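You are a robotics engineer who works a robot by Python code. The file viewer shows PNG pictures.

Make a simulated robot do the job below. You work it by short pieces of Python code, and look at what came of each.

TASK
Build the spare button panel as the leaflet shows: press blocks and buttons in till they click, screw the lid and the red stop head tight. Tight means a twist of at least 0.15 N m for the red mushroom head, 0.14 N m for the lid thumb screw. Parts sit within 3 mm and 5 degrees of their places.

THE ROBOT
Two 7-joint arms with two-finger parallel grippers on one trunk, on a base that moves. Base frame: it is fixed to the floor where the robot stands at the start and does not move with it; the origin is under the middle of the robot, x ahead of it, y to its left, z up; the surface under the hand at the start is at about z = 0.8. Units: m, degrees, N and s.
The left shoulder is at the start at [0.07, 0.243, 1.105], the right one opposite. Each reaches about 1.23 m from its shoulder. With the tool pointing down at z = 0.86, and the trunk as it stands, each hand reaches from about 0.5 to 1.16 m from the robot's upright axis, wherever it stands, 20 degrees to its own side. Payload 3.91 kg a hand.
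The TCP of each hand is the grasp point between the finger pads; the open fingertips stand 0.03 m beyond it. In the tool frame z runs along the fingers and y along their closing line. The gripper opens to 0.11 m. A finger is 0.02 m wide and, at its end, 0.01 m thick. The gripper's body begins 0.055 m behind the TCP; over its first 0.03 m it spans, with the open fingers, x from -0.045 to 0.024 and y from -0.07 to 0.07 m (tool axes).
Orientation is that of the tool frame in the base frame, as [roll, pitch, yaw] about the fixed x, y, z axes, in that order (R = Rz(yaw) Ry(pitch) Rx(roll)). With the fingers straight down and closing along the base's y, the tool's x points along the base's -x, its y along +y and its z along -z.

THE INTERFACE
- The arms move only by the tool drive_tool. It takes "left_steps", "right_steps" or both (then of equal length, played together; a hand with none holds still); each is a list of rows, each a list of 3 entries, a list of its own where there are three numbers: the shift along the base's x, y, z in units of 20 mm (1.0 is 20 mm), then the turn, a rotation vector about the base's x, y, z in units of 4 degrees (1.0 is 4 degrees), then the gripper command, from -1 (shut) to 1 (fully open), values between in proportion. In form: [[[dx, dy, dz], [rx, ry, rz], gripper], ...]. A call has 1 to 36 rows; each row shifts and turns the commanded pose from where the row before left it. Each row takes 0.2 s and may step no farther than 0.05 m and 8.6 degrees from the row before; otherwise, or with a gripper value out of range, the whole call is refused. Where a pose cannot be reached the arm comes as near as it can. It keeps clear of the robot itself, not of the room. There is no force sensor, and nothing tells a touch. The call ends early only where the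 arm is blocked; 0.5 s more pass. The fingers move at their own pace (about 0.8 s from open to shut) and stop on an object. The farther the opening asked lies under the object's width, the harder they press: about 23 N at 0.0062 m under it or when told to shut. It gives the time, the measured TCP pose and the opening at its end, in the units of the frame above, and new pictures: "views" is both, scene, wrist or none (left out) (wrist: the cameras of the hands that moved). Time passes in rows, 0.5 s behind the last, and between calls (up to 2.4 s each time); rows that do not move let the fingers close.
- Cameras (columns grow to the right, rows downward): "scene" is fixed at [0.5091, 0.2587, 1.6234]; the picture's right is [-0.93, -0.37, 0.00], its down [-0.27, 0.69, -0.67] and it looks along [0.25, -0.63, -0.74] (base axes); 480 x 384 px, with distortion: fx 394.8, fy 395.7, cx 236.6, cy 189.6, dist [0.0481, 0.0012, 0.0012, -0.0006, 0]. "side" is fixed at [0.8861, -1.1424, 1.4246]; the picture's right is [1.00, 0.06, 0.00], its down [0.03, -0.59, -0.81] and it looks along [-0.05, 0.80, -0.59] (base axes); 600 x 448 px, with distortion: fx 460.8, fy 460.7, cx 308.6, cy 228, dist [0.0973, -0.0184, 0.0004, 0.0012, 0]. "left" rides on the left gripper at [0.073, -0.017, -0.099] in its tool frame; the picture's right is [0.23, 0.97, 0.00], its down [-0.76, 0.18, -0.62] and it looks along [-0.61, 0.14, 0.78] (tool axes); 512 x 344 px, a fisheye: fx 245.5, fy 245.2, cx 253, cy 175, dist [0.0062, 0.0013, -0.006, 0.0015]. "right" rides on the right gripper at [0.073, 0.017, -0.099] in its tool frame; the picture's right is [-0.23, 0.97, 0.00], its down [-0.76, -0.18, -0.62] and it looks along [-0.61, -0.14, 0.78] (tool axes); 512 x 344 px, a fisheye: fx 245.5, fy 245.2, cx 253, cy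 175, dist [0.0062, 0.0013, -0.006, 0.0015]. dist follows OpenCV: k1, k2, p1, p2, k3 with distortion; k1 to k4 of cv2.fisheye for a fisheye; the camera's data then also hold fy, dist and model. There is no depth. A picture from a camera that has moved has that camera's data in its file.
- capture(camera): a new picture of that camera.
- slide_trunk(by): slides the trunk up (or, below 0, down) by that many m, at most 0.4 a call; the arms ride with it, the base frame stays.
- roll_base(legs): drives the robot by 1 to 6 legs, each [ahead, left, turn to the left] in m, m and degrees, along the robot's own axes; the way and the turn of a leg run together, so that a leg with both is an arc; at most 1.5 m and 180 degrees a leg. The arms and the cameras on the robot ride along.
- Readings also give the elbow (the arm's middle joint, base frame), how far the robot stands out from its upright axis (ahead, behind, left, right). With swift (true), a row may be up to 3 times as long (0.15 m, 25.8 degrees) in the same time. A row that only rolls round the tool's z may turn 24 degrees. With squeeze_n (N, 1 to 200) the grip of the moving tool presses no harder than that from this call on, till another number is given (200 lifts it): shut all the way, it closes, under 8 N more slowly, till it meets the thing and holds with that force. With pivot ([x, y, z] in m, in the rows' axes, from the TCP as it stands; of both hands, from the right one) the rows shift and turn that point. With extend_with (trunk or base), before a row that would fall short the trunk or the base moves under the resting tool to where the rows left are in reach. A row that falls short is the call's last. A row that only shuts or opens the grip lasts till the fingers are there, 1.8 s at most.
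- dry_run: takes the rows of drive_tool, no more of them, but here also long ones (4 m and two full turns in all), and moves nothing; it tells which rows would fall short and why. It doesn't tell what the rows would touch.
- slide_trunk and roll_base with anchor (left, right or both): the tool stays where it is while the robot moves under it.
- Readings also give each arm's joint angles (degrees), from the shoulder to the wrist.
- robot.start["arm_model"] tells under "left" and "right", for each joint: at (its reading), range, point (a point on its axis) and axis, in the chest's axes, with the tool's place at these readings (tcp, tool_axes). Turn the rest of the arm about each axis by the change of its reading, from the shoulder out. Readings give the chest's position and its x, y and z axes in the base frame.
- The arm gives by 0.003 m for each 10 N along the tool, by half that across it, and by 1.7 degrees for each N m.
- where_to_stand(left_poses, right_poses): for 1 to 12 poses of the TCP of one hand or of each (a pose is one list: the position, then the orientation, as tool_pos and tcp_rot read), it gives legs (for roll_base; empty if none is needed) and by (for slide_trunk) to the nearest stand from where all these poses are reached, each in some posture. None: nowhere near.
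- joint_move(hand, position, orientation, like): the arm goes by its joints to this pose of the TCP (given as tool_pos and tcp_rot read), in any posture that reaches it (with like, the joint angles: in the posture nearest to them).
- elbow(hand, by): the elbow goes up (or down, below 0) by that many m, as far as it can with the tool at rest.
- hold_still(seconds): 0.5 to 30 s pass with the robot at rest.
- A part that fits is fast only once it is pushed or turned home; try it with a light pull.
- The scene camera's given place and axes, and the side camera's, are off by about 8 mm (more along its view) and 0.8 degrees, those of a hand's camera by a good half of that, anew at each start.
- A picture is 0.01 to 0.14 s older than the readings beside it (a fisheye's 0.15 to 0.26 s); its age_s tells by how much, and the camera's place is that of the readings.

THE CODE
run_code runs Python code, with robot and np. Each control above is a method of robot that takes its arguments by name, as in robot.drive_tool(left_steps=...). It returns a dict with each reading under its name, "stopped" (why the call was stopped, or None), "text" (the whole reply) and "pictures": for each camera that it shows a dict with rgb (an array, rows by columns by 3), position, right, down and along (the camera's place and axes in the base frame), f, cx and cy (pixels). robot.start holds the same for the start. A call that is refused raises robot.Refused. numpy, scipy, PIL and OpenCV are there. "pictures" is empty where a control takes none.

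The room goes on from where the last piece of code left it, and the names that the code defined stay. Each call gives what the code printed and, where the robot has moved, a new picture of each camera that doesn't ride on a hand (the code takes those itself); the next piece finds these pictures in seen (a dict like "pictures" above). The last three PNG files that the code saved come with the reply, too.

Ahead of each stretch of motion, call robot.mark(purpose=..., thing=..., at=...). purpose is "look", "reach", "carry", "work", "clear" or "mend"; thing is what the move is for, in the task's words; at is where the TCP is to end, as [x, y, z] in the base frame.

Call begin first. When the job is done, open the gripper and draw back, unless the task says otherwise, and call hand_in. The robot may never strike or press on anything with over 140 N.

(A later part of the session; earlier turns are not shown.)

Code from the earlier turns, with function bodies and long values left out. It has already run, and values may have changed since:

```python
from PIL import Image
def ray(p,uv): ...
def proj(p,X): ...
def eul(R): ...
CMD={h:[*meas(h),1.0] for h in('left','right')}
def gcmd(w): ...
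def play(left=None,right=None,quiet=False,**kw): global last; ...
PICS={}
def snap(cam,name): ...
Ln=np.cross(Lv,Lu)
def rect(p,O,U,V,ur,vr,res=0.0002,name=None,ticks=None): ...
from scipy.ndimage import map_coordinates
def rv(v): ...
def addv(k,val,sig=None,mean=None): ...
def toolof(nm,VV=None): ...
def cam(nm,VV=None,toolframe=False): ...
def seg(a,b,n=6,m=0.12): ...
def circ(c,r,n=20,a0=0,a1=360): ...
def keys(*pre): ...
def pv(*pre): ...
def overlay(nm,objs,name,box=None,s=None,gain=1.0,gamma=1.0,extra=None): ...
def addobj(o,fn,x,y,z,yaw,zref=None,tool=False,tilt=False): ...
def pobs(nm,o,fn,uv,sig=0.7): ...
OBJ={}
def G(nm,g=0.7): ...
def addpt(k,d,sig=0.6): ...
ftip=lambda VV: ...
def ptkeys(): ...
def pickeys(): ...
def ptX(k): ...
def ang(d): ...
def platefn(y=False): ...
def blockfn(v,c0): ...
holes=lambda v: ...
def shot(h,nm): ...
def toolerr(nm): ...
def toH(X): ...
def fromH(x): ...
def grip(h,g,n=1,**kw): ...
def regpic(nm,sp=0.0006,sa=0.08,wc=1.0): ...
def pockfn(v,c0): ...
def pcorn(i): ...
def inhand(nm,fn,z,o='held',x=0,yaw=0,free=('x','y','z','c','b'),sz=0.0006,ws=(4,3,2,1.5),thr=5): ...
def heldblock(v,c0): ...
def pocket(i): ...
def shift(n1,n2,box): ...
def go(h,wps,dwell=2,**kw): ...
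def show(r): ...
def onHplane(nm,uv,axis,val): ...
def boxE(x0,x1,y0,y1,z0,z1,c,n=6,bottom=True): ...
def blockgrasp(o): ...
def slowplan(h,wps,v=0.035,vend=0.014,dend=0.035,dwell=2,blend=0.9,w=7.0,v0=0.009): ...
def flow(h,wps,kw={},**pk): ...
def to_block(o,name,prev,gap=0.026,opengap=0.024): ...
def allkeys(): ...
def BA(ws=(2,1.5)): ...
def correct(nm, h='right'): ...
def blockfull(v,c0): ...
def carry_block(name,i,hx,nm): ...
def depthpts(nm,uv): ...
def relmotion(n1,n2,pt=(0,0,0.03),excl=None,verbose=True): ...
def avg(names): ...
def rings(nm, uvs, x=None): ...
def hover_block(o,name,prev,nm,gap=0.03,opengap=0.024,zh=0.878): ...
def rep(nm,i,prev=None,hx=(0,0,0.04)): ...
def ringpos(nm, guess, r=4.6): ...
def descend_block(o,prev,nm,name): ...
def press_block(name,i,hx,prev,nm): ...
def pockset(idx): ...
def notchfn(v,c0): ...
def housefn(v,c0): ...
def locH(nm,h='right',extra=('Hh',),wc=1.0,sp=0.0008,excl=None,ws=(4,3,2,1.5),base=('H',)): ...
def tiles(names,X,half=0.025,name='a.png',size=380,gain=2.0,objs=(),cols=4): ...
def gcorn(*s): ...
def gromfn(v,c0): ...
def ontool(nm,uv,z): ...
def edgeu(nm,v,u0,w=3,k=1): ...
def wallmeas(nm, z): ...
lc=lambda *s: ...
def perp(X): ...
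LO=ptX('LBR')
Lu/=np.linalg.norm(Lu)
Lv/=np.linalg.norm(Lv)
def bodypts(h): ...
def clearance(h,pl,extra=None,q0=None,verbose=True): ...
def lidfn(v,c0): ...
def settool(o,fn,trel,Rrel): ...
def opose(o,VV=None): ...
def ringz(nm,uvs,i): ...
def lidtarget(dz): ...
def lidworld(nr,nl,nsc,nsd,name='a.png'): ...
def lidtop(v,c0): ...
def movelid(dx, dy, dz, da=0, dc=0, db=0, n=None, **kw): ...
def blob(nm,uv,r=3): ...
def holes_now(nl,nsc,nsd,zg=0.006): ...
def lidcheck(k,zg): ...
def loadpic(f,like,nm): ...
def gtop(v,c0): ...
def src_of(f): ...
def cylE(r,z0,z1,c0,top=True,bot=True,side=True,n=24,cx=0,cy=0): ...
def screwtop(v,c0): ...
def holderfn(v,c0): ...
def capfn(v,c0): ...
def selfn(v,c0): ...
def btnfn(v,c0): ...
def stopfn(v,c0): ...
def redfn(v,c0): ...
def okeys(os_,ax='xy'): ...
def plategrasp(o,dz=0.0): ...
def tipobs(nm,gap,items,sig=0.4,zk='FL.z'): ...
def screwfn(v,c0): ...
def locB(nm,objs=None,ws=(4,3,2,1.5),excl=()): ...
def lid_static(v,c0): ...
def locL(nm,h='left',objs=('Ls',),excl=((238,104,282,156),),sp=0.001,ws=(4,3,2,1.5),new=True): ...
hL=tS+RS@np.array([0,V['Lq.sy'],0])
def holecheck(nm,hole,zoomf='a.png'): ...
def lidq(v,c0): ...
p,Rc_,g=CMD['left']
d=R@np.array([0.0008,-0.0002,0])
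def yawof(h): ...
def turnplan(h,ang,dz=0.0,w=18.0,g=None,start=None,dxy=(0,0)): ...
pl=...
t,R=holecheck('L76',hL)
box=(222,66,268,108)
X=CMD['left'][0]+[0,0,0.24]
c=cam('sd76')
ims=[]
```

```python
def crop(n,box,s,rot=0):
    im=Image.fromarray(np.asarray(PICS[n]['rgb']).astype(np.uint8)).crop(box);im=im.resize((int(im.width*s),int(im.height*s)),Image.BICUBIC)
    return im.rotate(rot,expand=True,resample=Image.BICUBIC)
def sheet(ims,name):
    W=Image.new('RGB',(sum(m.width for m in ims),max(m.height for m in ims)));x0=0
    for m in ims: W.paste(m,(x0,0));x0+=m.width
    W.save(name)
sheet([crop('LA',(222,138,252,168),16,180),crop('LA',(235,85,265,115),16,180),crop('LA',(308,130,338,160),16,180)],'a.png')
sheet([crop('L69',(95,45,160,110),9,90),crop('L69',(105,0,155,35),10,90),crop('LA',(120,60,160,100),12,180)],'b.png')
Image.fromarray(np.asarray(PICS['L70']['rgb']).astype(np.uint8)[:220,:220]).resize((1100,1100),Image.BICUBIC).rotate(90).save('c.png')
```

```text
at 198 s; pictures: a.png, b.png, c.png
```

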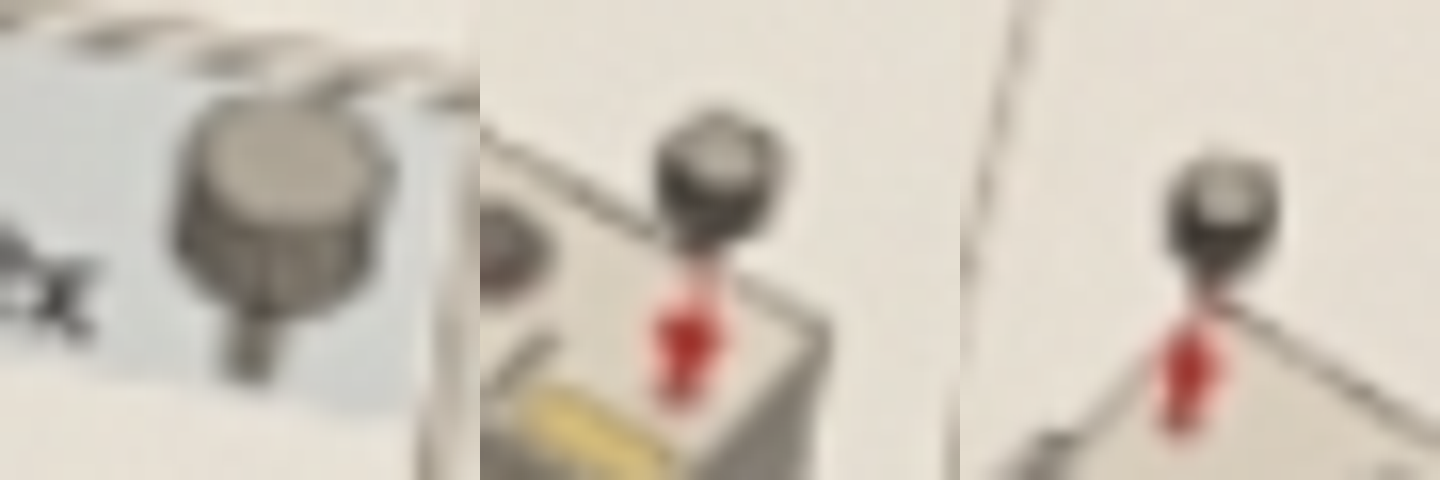

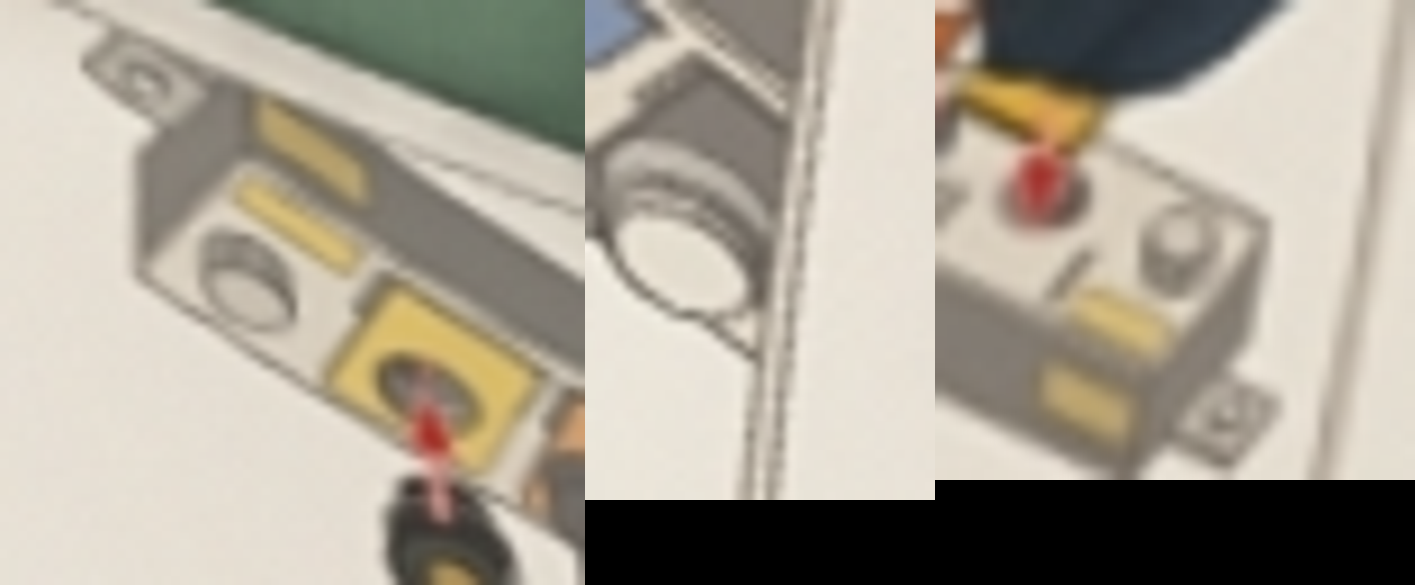

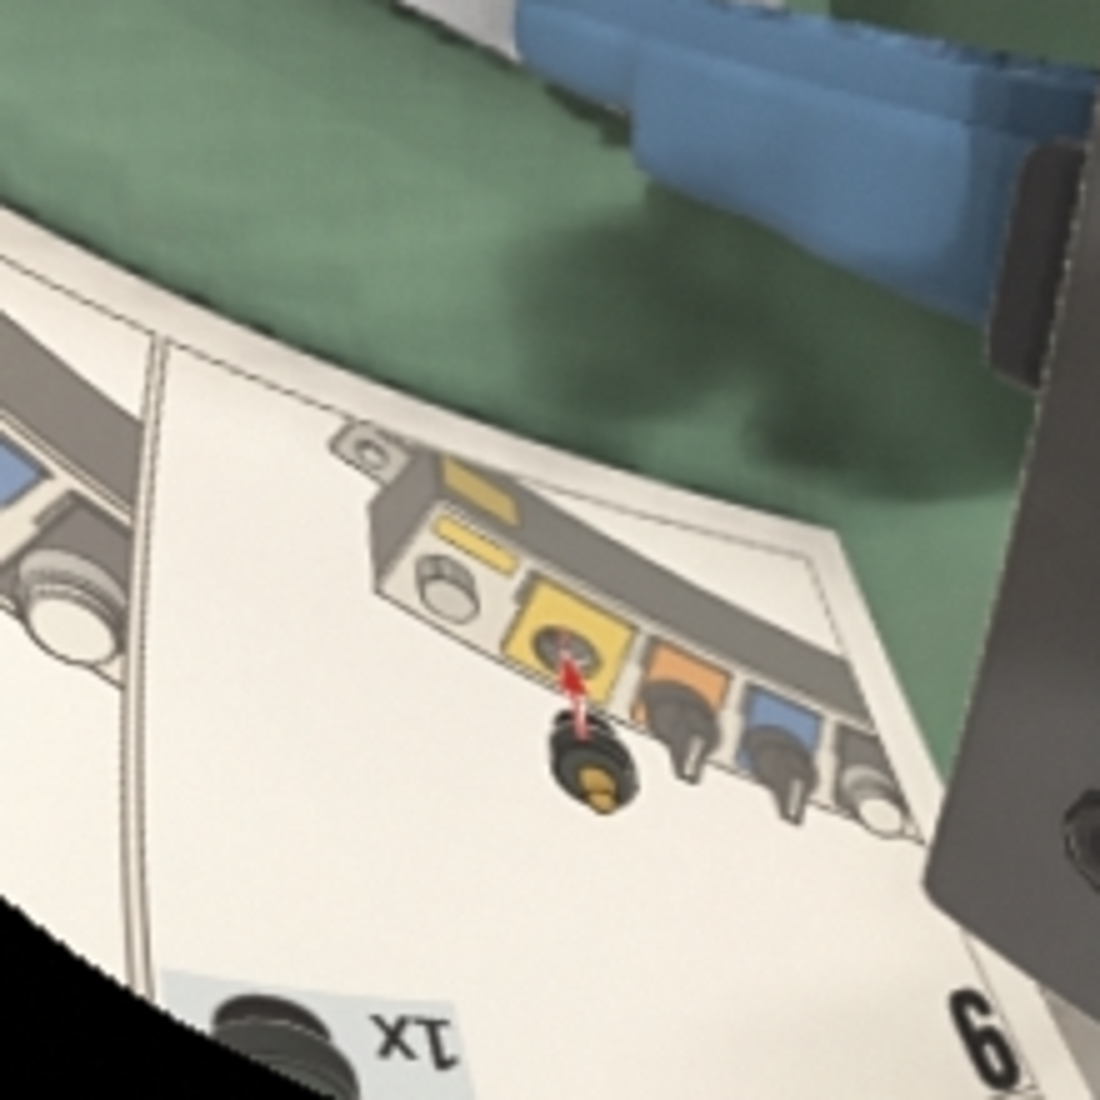

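```python
p,Rc_,g=CMD['left'];gO=gcmd(0.032)
pl=[(p+[0,0,0.002],Rc_,gO),(p+[0,0,0.003],Rc_,gO)]
pl+=turnplan('left',325,0,w=22,start=pl[-1]);pl+=[pl[-1]]*2
robot.mark(purpose='work',thing='lid thumb screw',at=[float(x) for x in pl[-1][0]])
play(left=pl);print(yawof('left'))
t,R=holecheck('L77',hL);snap('side','sd77')
tiles(['sd75','sd76','sd77'],hL+[0,0,0.012],half=0.03,size=500,gain=1.0,name='b.png',cols=3)
print(shift('sd76','sd77',box))
```

```text
t 202.7 stopped None
  left [ 0.7152 -0.2237  0.8846] gap 0.0325 err mm [ 0.6 -1.2  0.1] deg [-0.1  0.1 -0. ] q [ 91.  35. -94. 125. -92.  87. 161.] elb [0.6781, 0.2807, 1.108]
-109.99999999999999
L77 tool [ 0.7171 -0.224   0.8864] minus cmd mm [ 2.5 -1.5  1.9] deg [-0.04  0.13 -0.08] | reading-cam [-1.9  0.3 -1.8]
hole in tool (fit) [-0.85  0.07 40.37]
(0.9976, array([0.0171, 0.1426], dtype=float32))
at 203 s; pictures: scene, side, a.png, b.png
```

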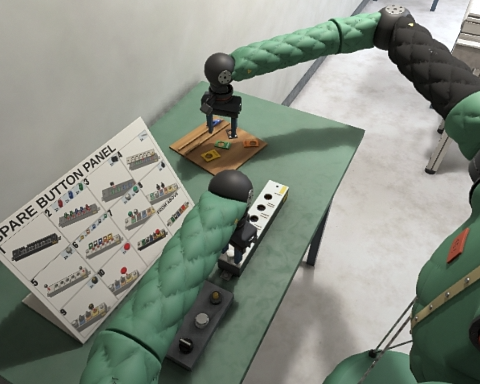

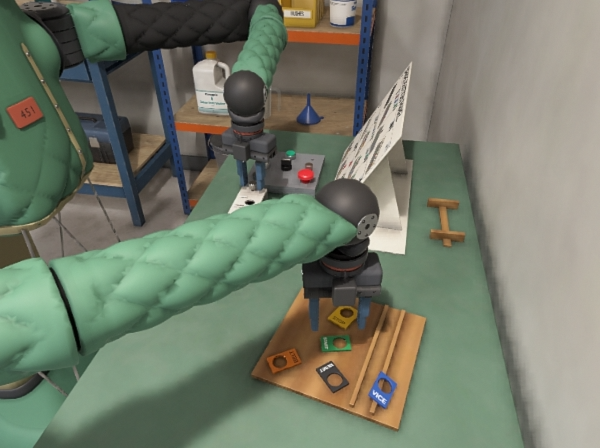

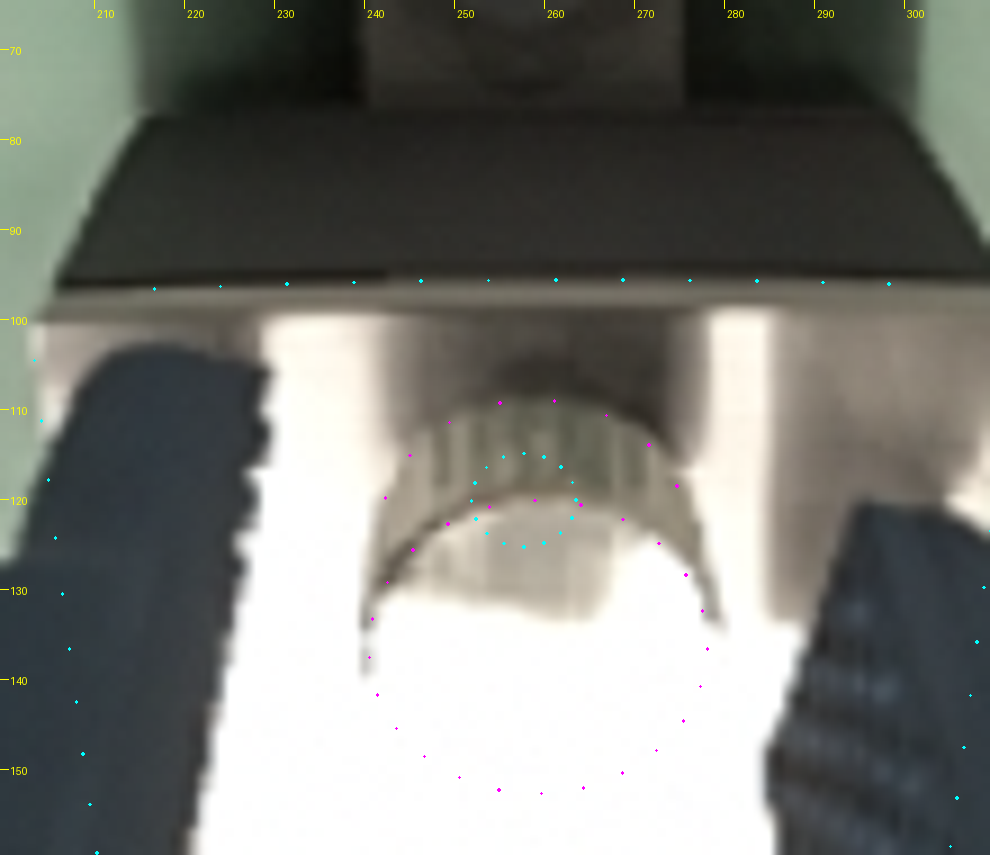

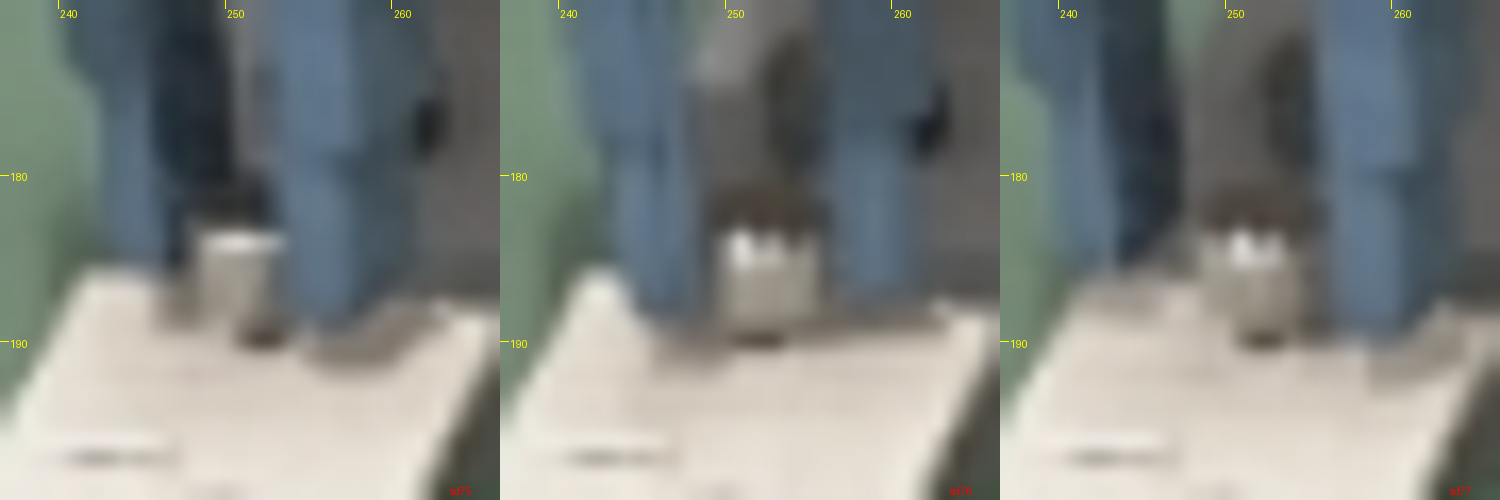

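```python
def stroke(h,ang,press=0.0015,dz=-0.0013,w=20,dwell=2,pre=(0,0,0)):
    p,R,g=CMD[h];p=p+np.array(pre)
    pl=[(p,R,-1)]*3
    pl+=turnplan(h,-ang,dz-press,w=w,start=(p,R,-1))
    # take up the pressure within the first rows
    n=len(pl)-3
    for i in range(n):
        q,Rr,gg=pl[3+i];pl[3+i]=(p+[0,0,dz*(i+1)/n-press*min(1,(i+1)/3)],Rr,gg)
    return play(**{h:pl+[pl[-1]]*dwell})
def rewind(h,ang,up=0.0015,gO=gcmd(0.032),w=22):
    p,R,g=CMD[h];pl=[(p+[0,0,up/2],R,gO),(p+[0,0,up],R,gO)]
    pl+=turnplan(h,ang,0,w=w,start=pl[-1]);return play(**{h:pl+[pl[-1]]*2})
robot.mark(purpose='work',thing='lid thumb screw',at=[float(x) for x in CMD['left'][0]-[0,0,0.002]])
stroke('left',325)
t,R=holecheck('L78',hL);snap('side','sd78')
tiles(['sd75','sd76','sd78'],hL+[0,0,0.012],half=0.03,size=500,gain=1.0,name='b.png',cols=3)
print(shift('sd76','sd78',box))
def knurl(ns,name='c.png',box=(240,104,280,130)):
    ims=[]
    for n in ns:
        a=PICS[n]['rgb'][box[1]:box[3],box[0]:box[2]].astype(float).mean(2);m=a[8:14,10:30];a=np.clip((a/m.mean()-1)*400+128,0,255)
        ims.append(np.asarray(Image.fromarray(a.astype(np.uint8)).resize((600,390),Image.BICUBIC)))
    Image.fromarray(np.vstack(ims)).save(name)
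knurl(['L76','L77','L78'])
```

```text
t 207.9 stopped None
  left [ 0.7163 -0.2236  0.884 ] gap 0.0189 err mm [ 1.7 -1.1  2.3] deg [-0.1 -0.  -0. ] q [  93.   34.  -96.  125.  -91.   85. -164.] elb [0.6788, 0.2769, 1.1208]
L78 tool [ 0.7171 -0.2232  0.8858] minus cmd mm [ 2.5 -0.7  4. ] deg [-0.13 -0.15  0.02] | reading-cam [-0.8 -0.4 -1.8]
hole in tool (fit) [-1.36 -0.82 39.74]
(0.9917, array([0.086 , 0.3224], dtype=float32))
at 208 s; pictures: scene, side, a.png, b.png, c.png
```

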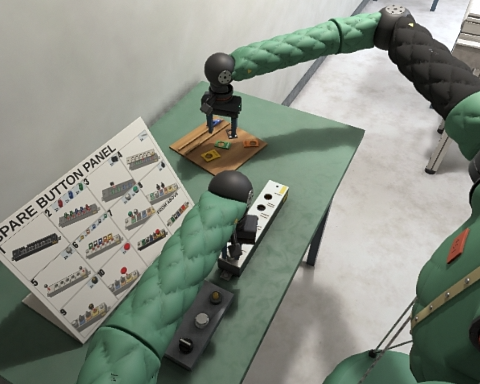

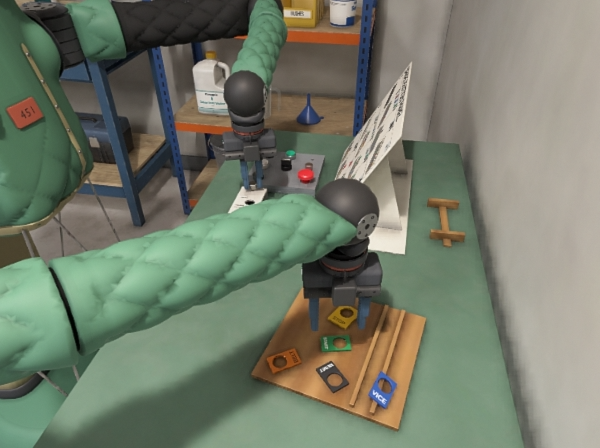

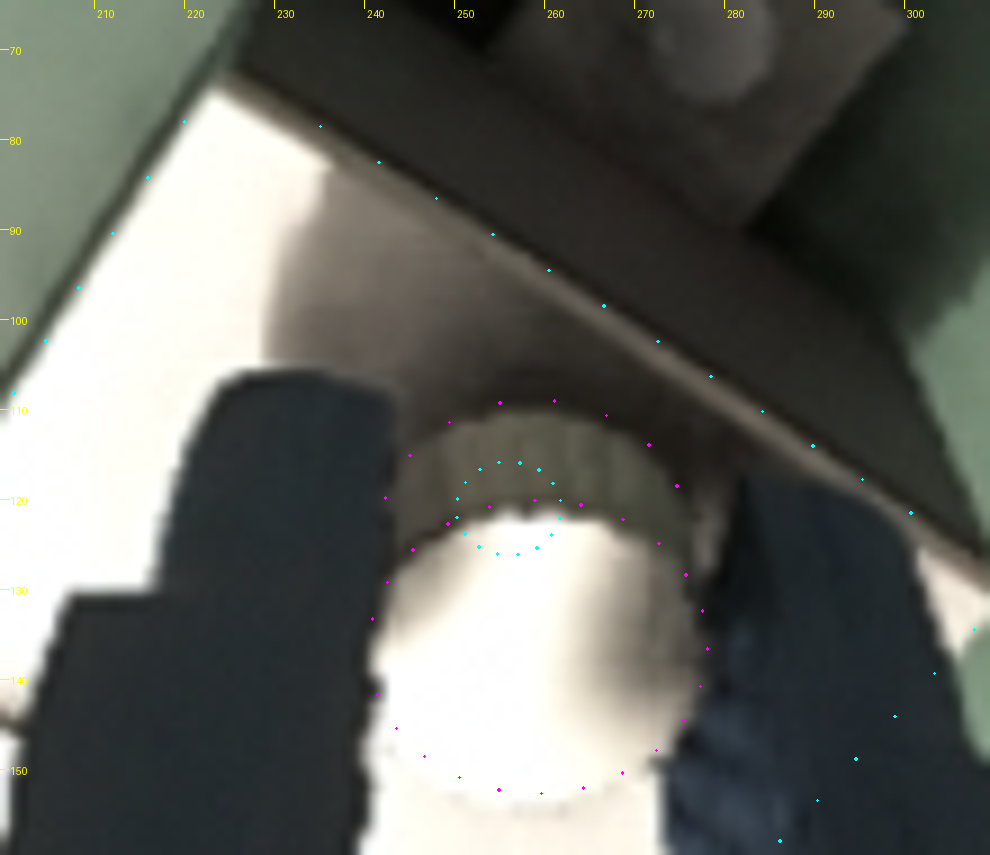

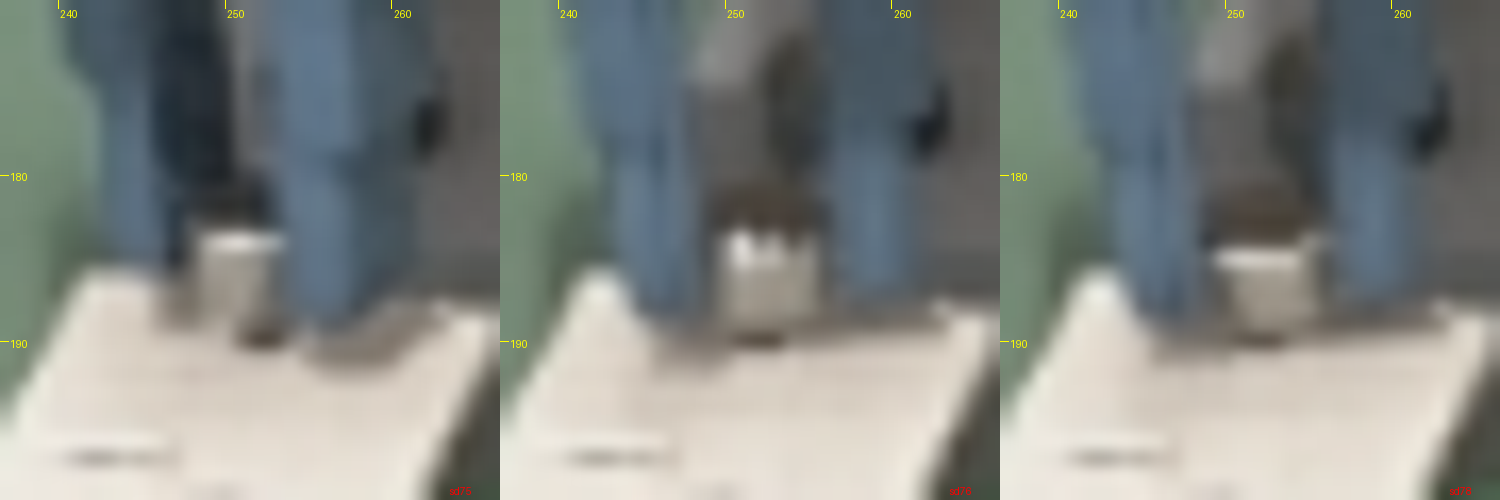

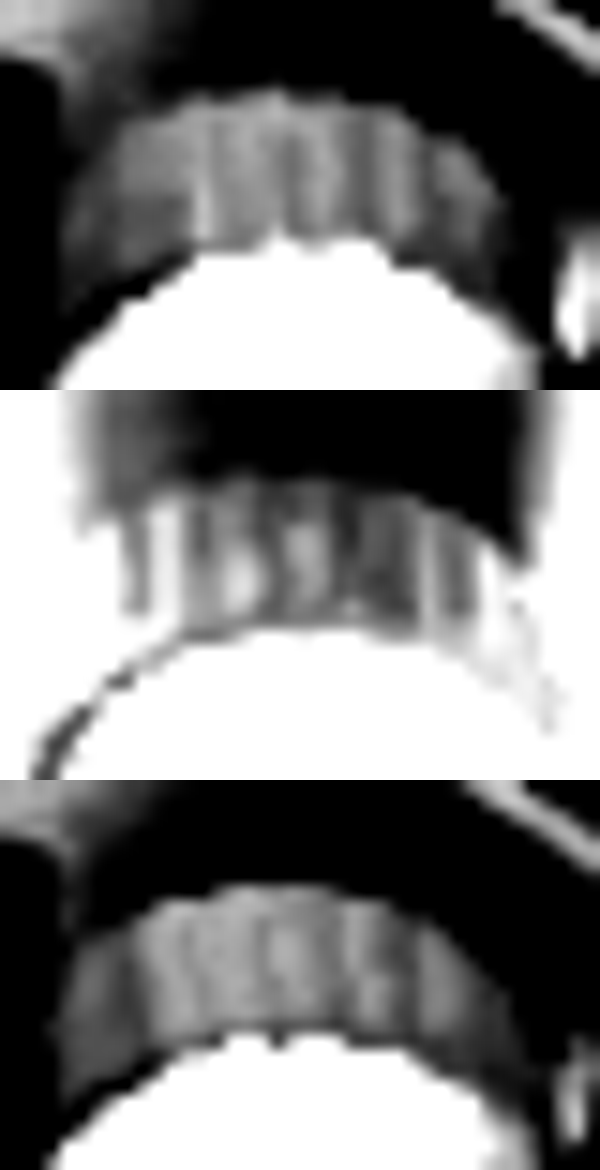

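```python
rewind('left',325,up=0.001)
t,R=holecheck('L79',hL);snap('side','sd79')
def prof(n,u0=254,u1=264,v0=88,v1=128):
    a=(PICS[n]['rgb'].astype(float).mean(2)/255)**2.2;return a[v0:v1,u0:u1].mean(1)
for n in('L77','L79'): print(n,np.round(prof(n)*100).astype(int).tolist())
sheet([crop(n,(225,85,295,160),10) for n in('L77','L79')],'b.png')
tiles(['sd77','sd79'],hL+[0,0,0.012],half=0.03,size=500,gain=1.0,name='c.png',cols=3)
```

```text
t 212.3 stopped None
  left [ 0.7171 -0.2238  0.8827] gap 0.032 err mm [ 2.5 -1.3 -0. ] deg [-0.1  0.1 -0.1] q [ 90.  35. -94. 125. -92.  87. 161.] elb [0.6793, 0.2796, 1.1077]
L79 tool [ 0.7175 -0.223   0.8847] minus cmd mm [ 2.9 -0.5  2. ] deg [-0.04  0.17 -0.09] | reading-cam [-0.4 -0.8 -2. ]
hole in tool (fit) [-1.93  0.05 38.66]
L77 [2, 2, 2, 2, 2, 2, 2, 2, 8, 16, 13, 6, 5, 6, 6, 5, 5, 3, 3, 3, 4, 7, 10, 11, 12, 14, 15, 16, 17, 17, 16, 16, 25, 38, 44, 40, 39, 39, 40, 40]
L79 [2, 2, 2, 2, 2, 2, 2, 2, 2, 1, 3, 16, 16, 14, 10, 8, 7, 6, 5, 4, 3, 3, 3, 4, 9, 11, 11, 12, 14, 14, 15, 16, 16, 15, 13, 13, 21, 24, 24, 24]
at 212 s; pictures: scene, side, a.png, b.png, c.png
```

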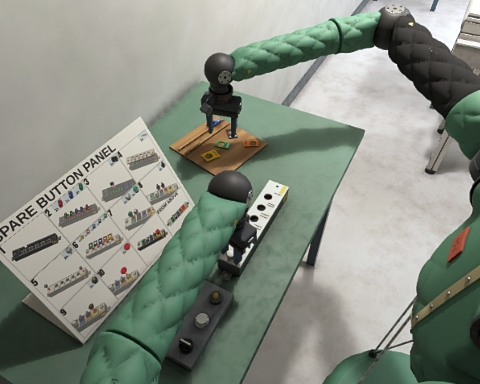

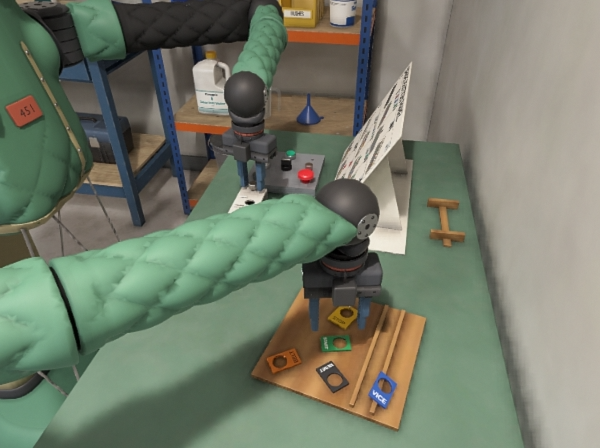

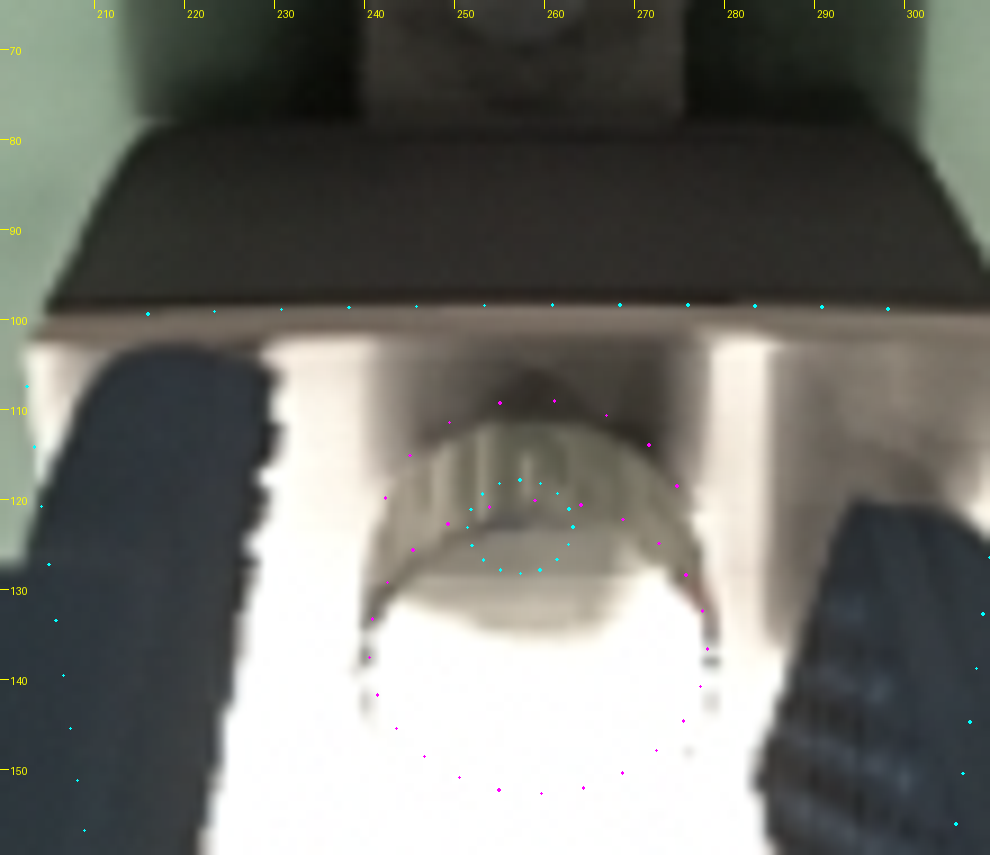

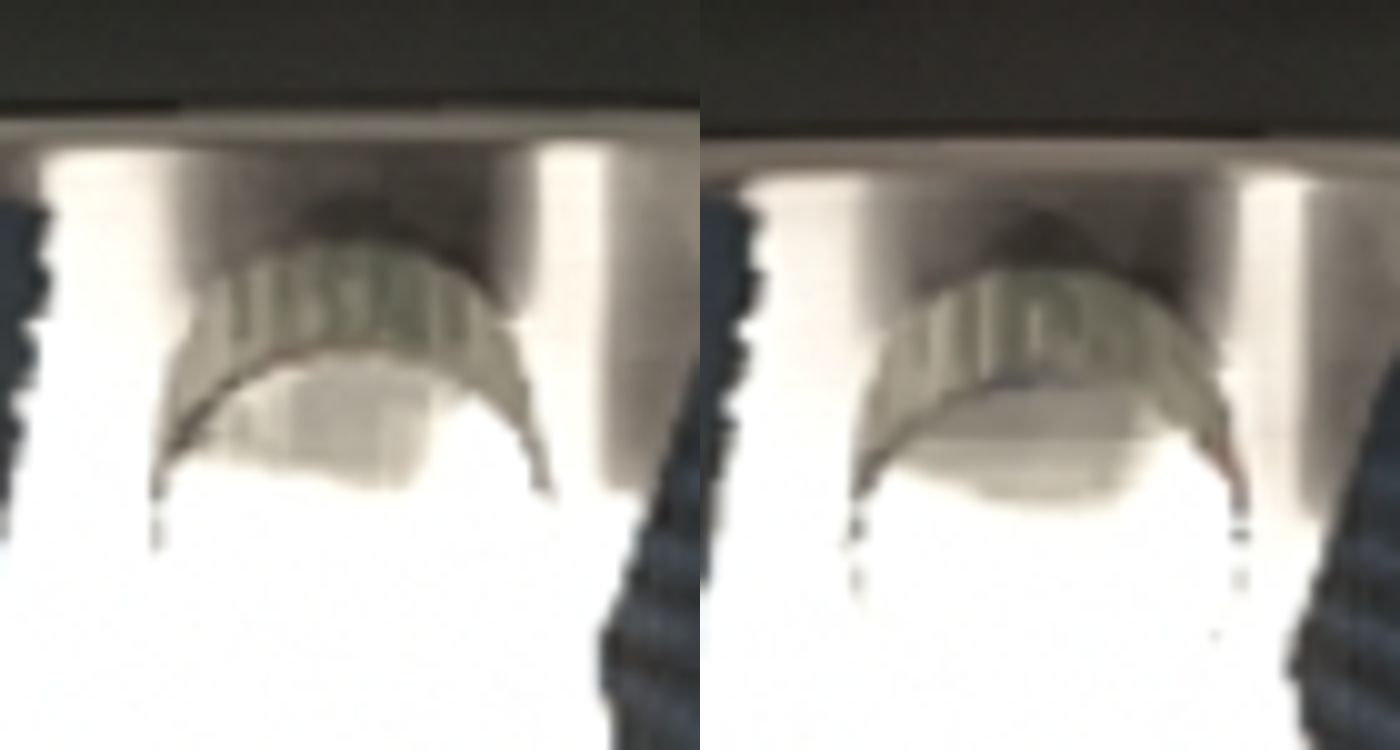

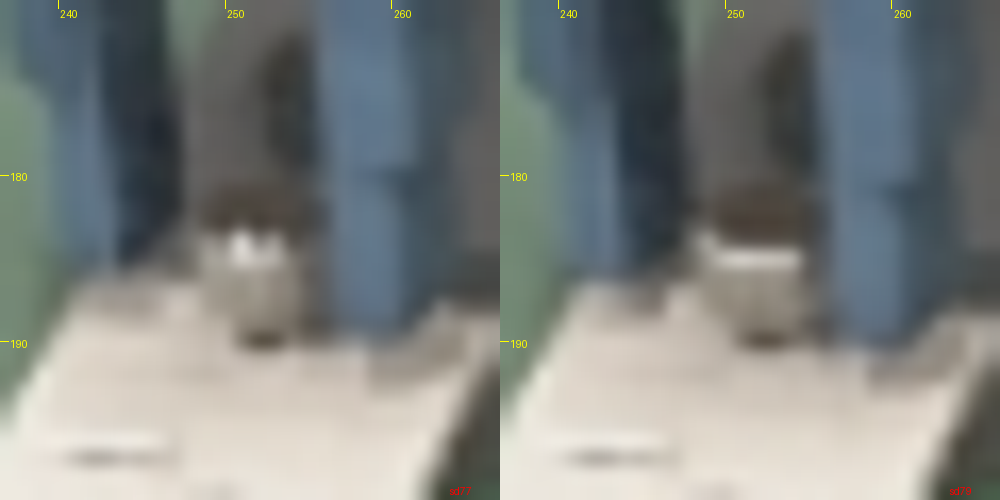

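```python
print(LO,Lu,Lv,Ln)
def leafuv(n,uv):
    c=cam(n);d=ray(c,uv);d=np.array(d).reshape(-1,3)[0];s=((LO-c['position'])@Ln)/(d@Ln);X=c['position']+s*d-LO;return X@Lu,X@Lv
ims=[]
for n,uv in(('L69',(127,72)),('L70',(103,90)),('LA',(137,80))):
    u_,v_=leafuv(n,uv);print(n,u_,v_)
    ims.append(Image.fromarray(rect(cam(n),LO,Lu,Lv,(u_-0.028,u_+0.022),(v_+0.022,v_-0.030),res=0.00008)))
sheet(ims,'a.png')
```

```text
[ 0.8651 -0.3551  0.8063] [0.1553 0.9879 0.    ] [ 0.4999 -0.0831  0.8621] [-0.8565  0.1273  0.5004]
L69 0.3435831621269336 0.0317776022938019
L70 0.34397113470785096 0.029274874051796122
LA 0.22678709740745912 0.12267890375129015
at 212 s; pictures: a.png
```

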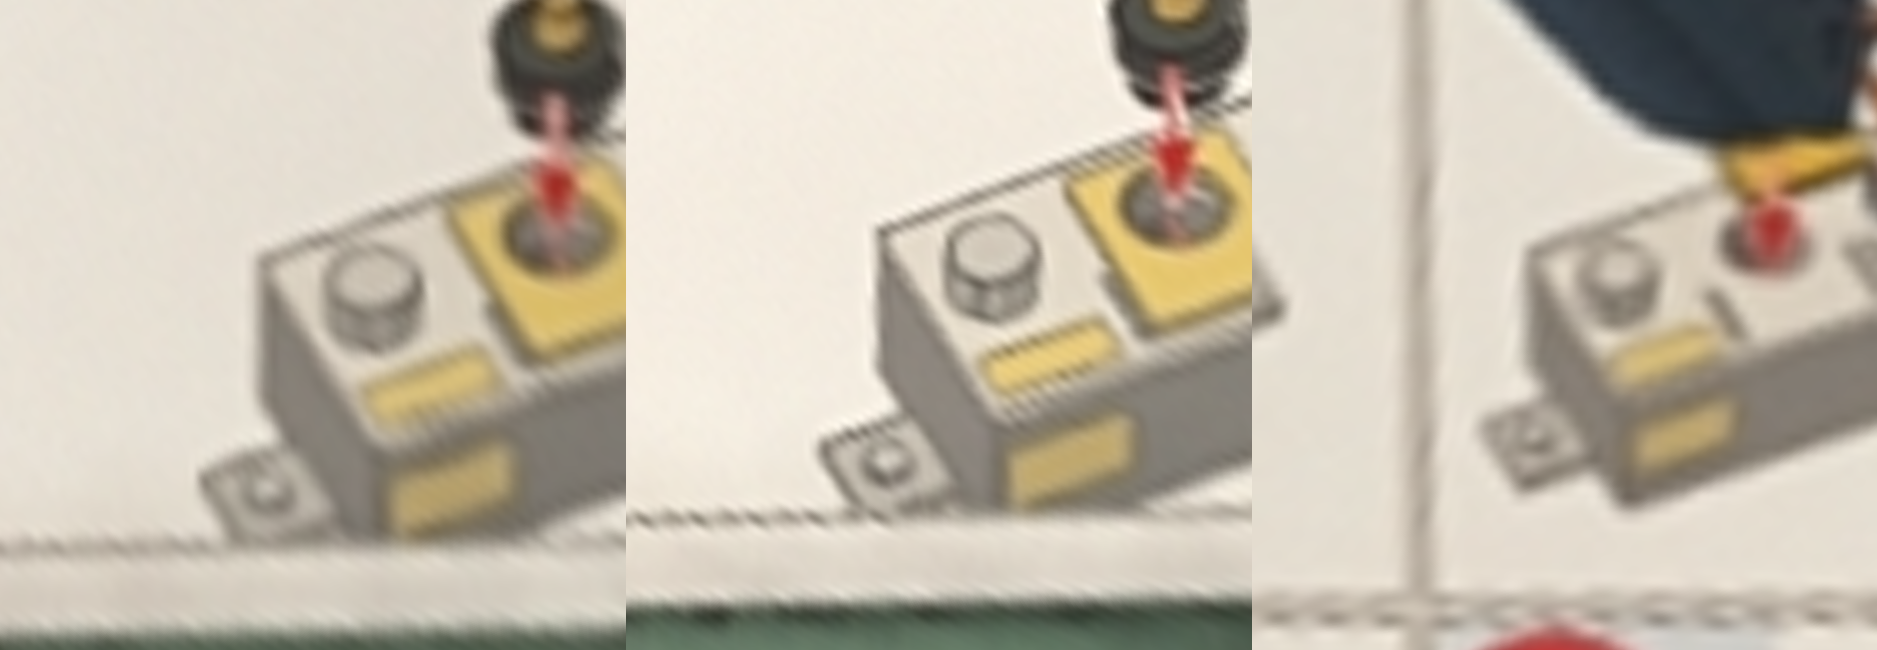

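```python
def ribs(n,x0=0,y0=0.0003,z0=0.0194,r=0.0095,show=True):
    c=cam(n,toolframe=True);ph=np.radians(np.arange(-65,40,1.0));zs=z0+np.linspace(0.003,0.011,9)
    X=np.stack(np.broadcast_arrays(x0+r*np.cos(ph)[None],y0+r*np.sin(ph)[None],zs[:,None]),-1)
    uv=proj(c,X.reshape(-1,3));a=PICS[n]['rgb'].astype(float).mean(2)
    return map_coordinates(a,[uv[:,1],uv[:,0]],order=3).reshape(len(zs),-1)
def ribsheet(ns,name='c.png',**kw):
    from scipy.ndimage import gaussian_filter1d as gf
    ims=[]
    for n in ns:
        a=ribs(n,**kw);a=a/gf(a,7,axis=1)-1;m=a.mean(0)[15:-15];ph=np.arange(-65,40,1.0)[15:-15]
        z=(m*np.hanning(len(m))*np.exp(-2j*np.pi*ph/15)).sum();print(n,'rib phase %.1f deg amp %.3f'%(np.degrees(np.angle(z))/24%15,abs(z)/len(m)*4))
        ims.append(np.asarray(Image.fromarray(np.clip(128+a*700,0,255).astype(np.uint8)).resize((1050,100),Image.BICUBIC)))
    Image.fromarray(np.vstack(ims)).save(name)
robot.mark(purpose='work',thing='lid thumb screw',at=[float(x) for x in CMD['left'][0]])
p,Rc_,g=CMD['left']
play(left=[(p,Rc_,-1)]*4,quiet=True);shot('left','L80')
for k,a in(('L81',5),('L82',10),('L83',37.5)):
    Rn=Rc_@rv([0,0,a]);play(left=([(p,Rc_@rv([0,0,24]),-1)] if a>30 else [])+[(p,Rn,-1)]*2,quiet=(a<30));shot('left',k)
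ribsheet(['L72','L73','L74','L75','L76'],'b.png');ribsheet(['L80','L81','L82','L83'],'c.png',x0=-0.001,z0=0.0185)
sheet([crop(n,(235,100,285,160),8) for n in('L80','L81','L82','L83')],'a.png')
```

```text
t 215.3 stopped None
  left [ 0.7166 -0.2241  0.8825] gap 0.0185 err mm [ 2.  -1.6 -0.2] deg [ 0.2  0.2 -0.2] q [ 90.  35. -94. 125. -92.  87. 123.] elb [0.6783, 0.2792, 1.1065]
L72 rib phase 10.4 deg amp 0.016
L73 rib phase 9.7 deg amp 0.013
L74 rib phase 11.3 deg amp 0.014
L75 rib phase 11.1 deg amp 0.017
L76 rib phase 7.0 deg amp 0.036
L80 rib phase 9.7 deg amp 0.031
L81 rib phase 9.2 deg amp 0.028
L82 rib phase 9.7 deg amp 0.032
L83 rib phase 9.7 deg amp 0.094
at 215 s; pictures: scene, side, b.png, c.png, a.png
```

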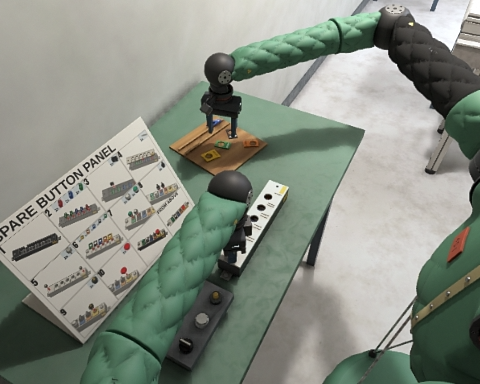

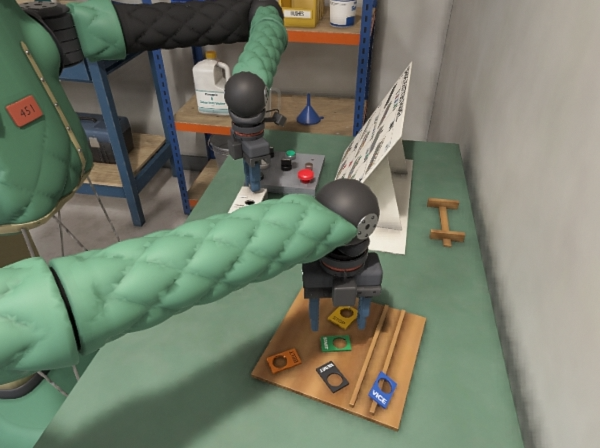

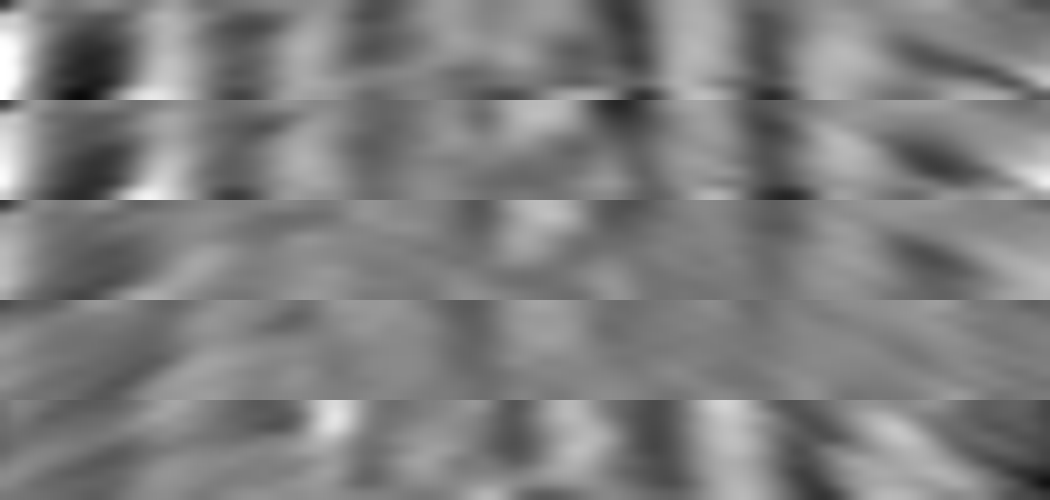

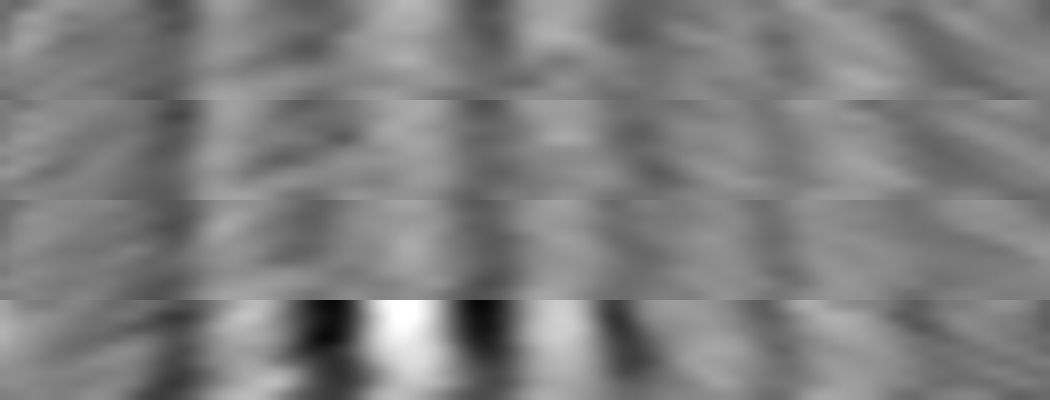

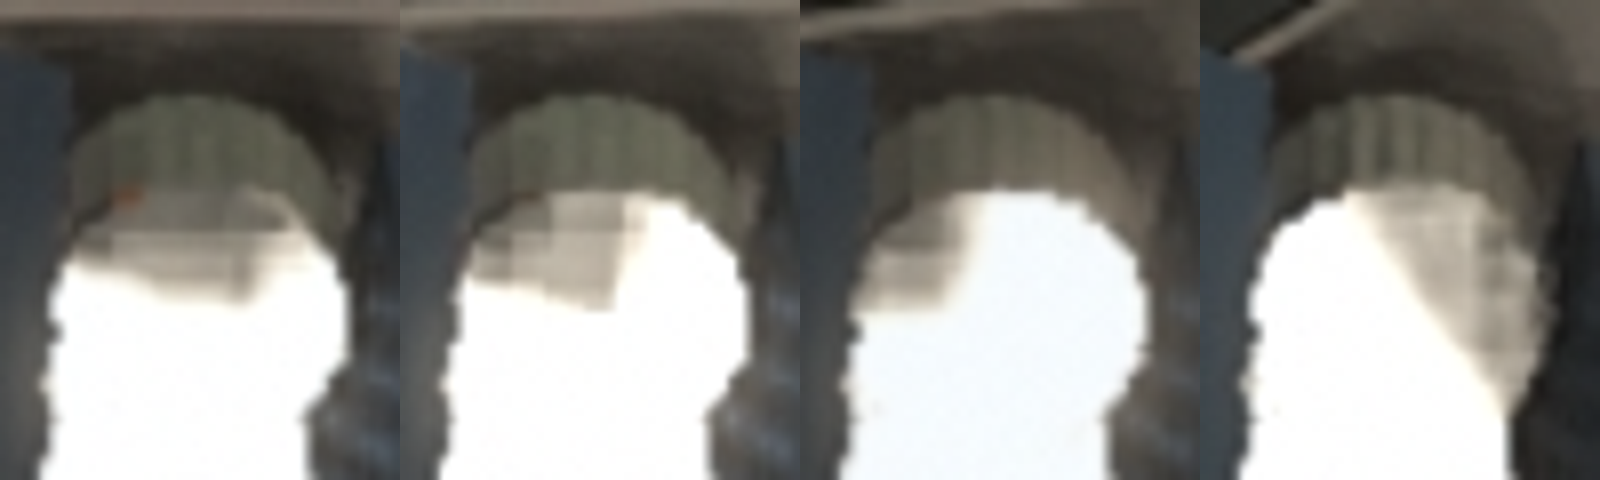

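```python
def slipcheck(h,k,a=7.5,**kw):
    shot(h,k+'a');p,R,g=CMD[h];play(**{h:[(p,R@rv([0,0,a]),-1)]*3});shot(h,k+'b');ribsheet([k+'a',k+'b'],'c.png',**kw)
pl=turnplan('left',-280,-0.0016,w=20);play(left=pl+[pl[-1]]*2,quiet=True)
slipcheck('left','L84',x0=-0.001,z0=0.0185)
snap('side','sd84');print(shift('sd78','sd84',box),yawof('left'))
locL('L84b',new=False,sp=0.003)
t,R=toolof('L84b');print(np.round((hL-t)@R*1e3,2))
sheet([crop(n,(215,65,305,160),7) for n in('L76','L78','L84b')],'a.png')
tiles(['sd76','sd78','sd84'],hL+[0,0,0.012],half=0.03,size=500,gain=1.0,name='b.png',cols=3)
```

```text
t 219.7 stopped None
  left [ 0.7168 -0.2236  0.8819] gap 0.0185 err mm [ 2.2 -1.1  0.8] deg [ 0.  -0.1 -0.5] q [  93.   34.  -96.  125.  -91.   85. -164.] elb [0.6766, 0.2758, 1.122]
L84a rib phase 1.4 deg amp 0.011
L84b rib phase 14.5 deg amp 0.008
(0.9795, array([0.3542, 1.2572], dtype=float32)) -74.99999999999997
L84b tool [ 0.7171 -0.2233  0.8832] minus cmd mm [ 2.5 -0.9  2. ] deg [-0.07 -0.06 -0.53] | reading-cam [-0.3 -0.3 -1.3]
[-1.3  -0.71 37.15]
at 220 s; pictures: scene, side, c.png, a.png, b.png
```

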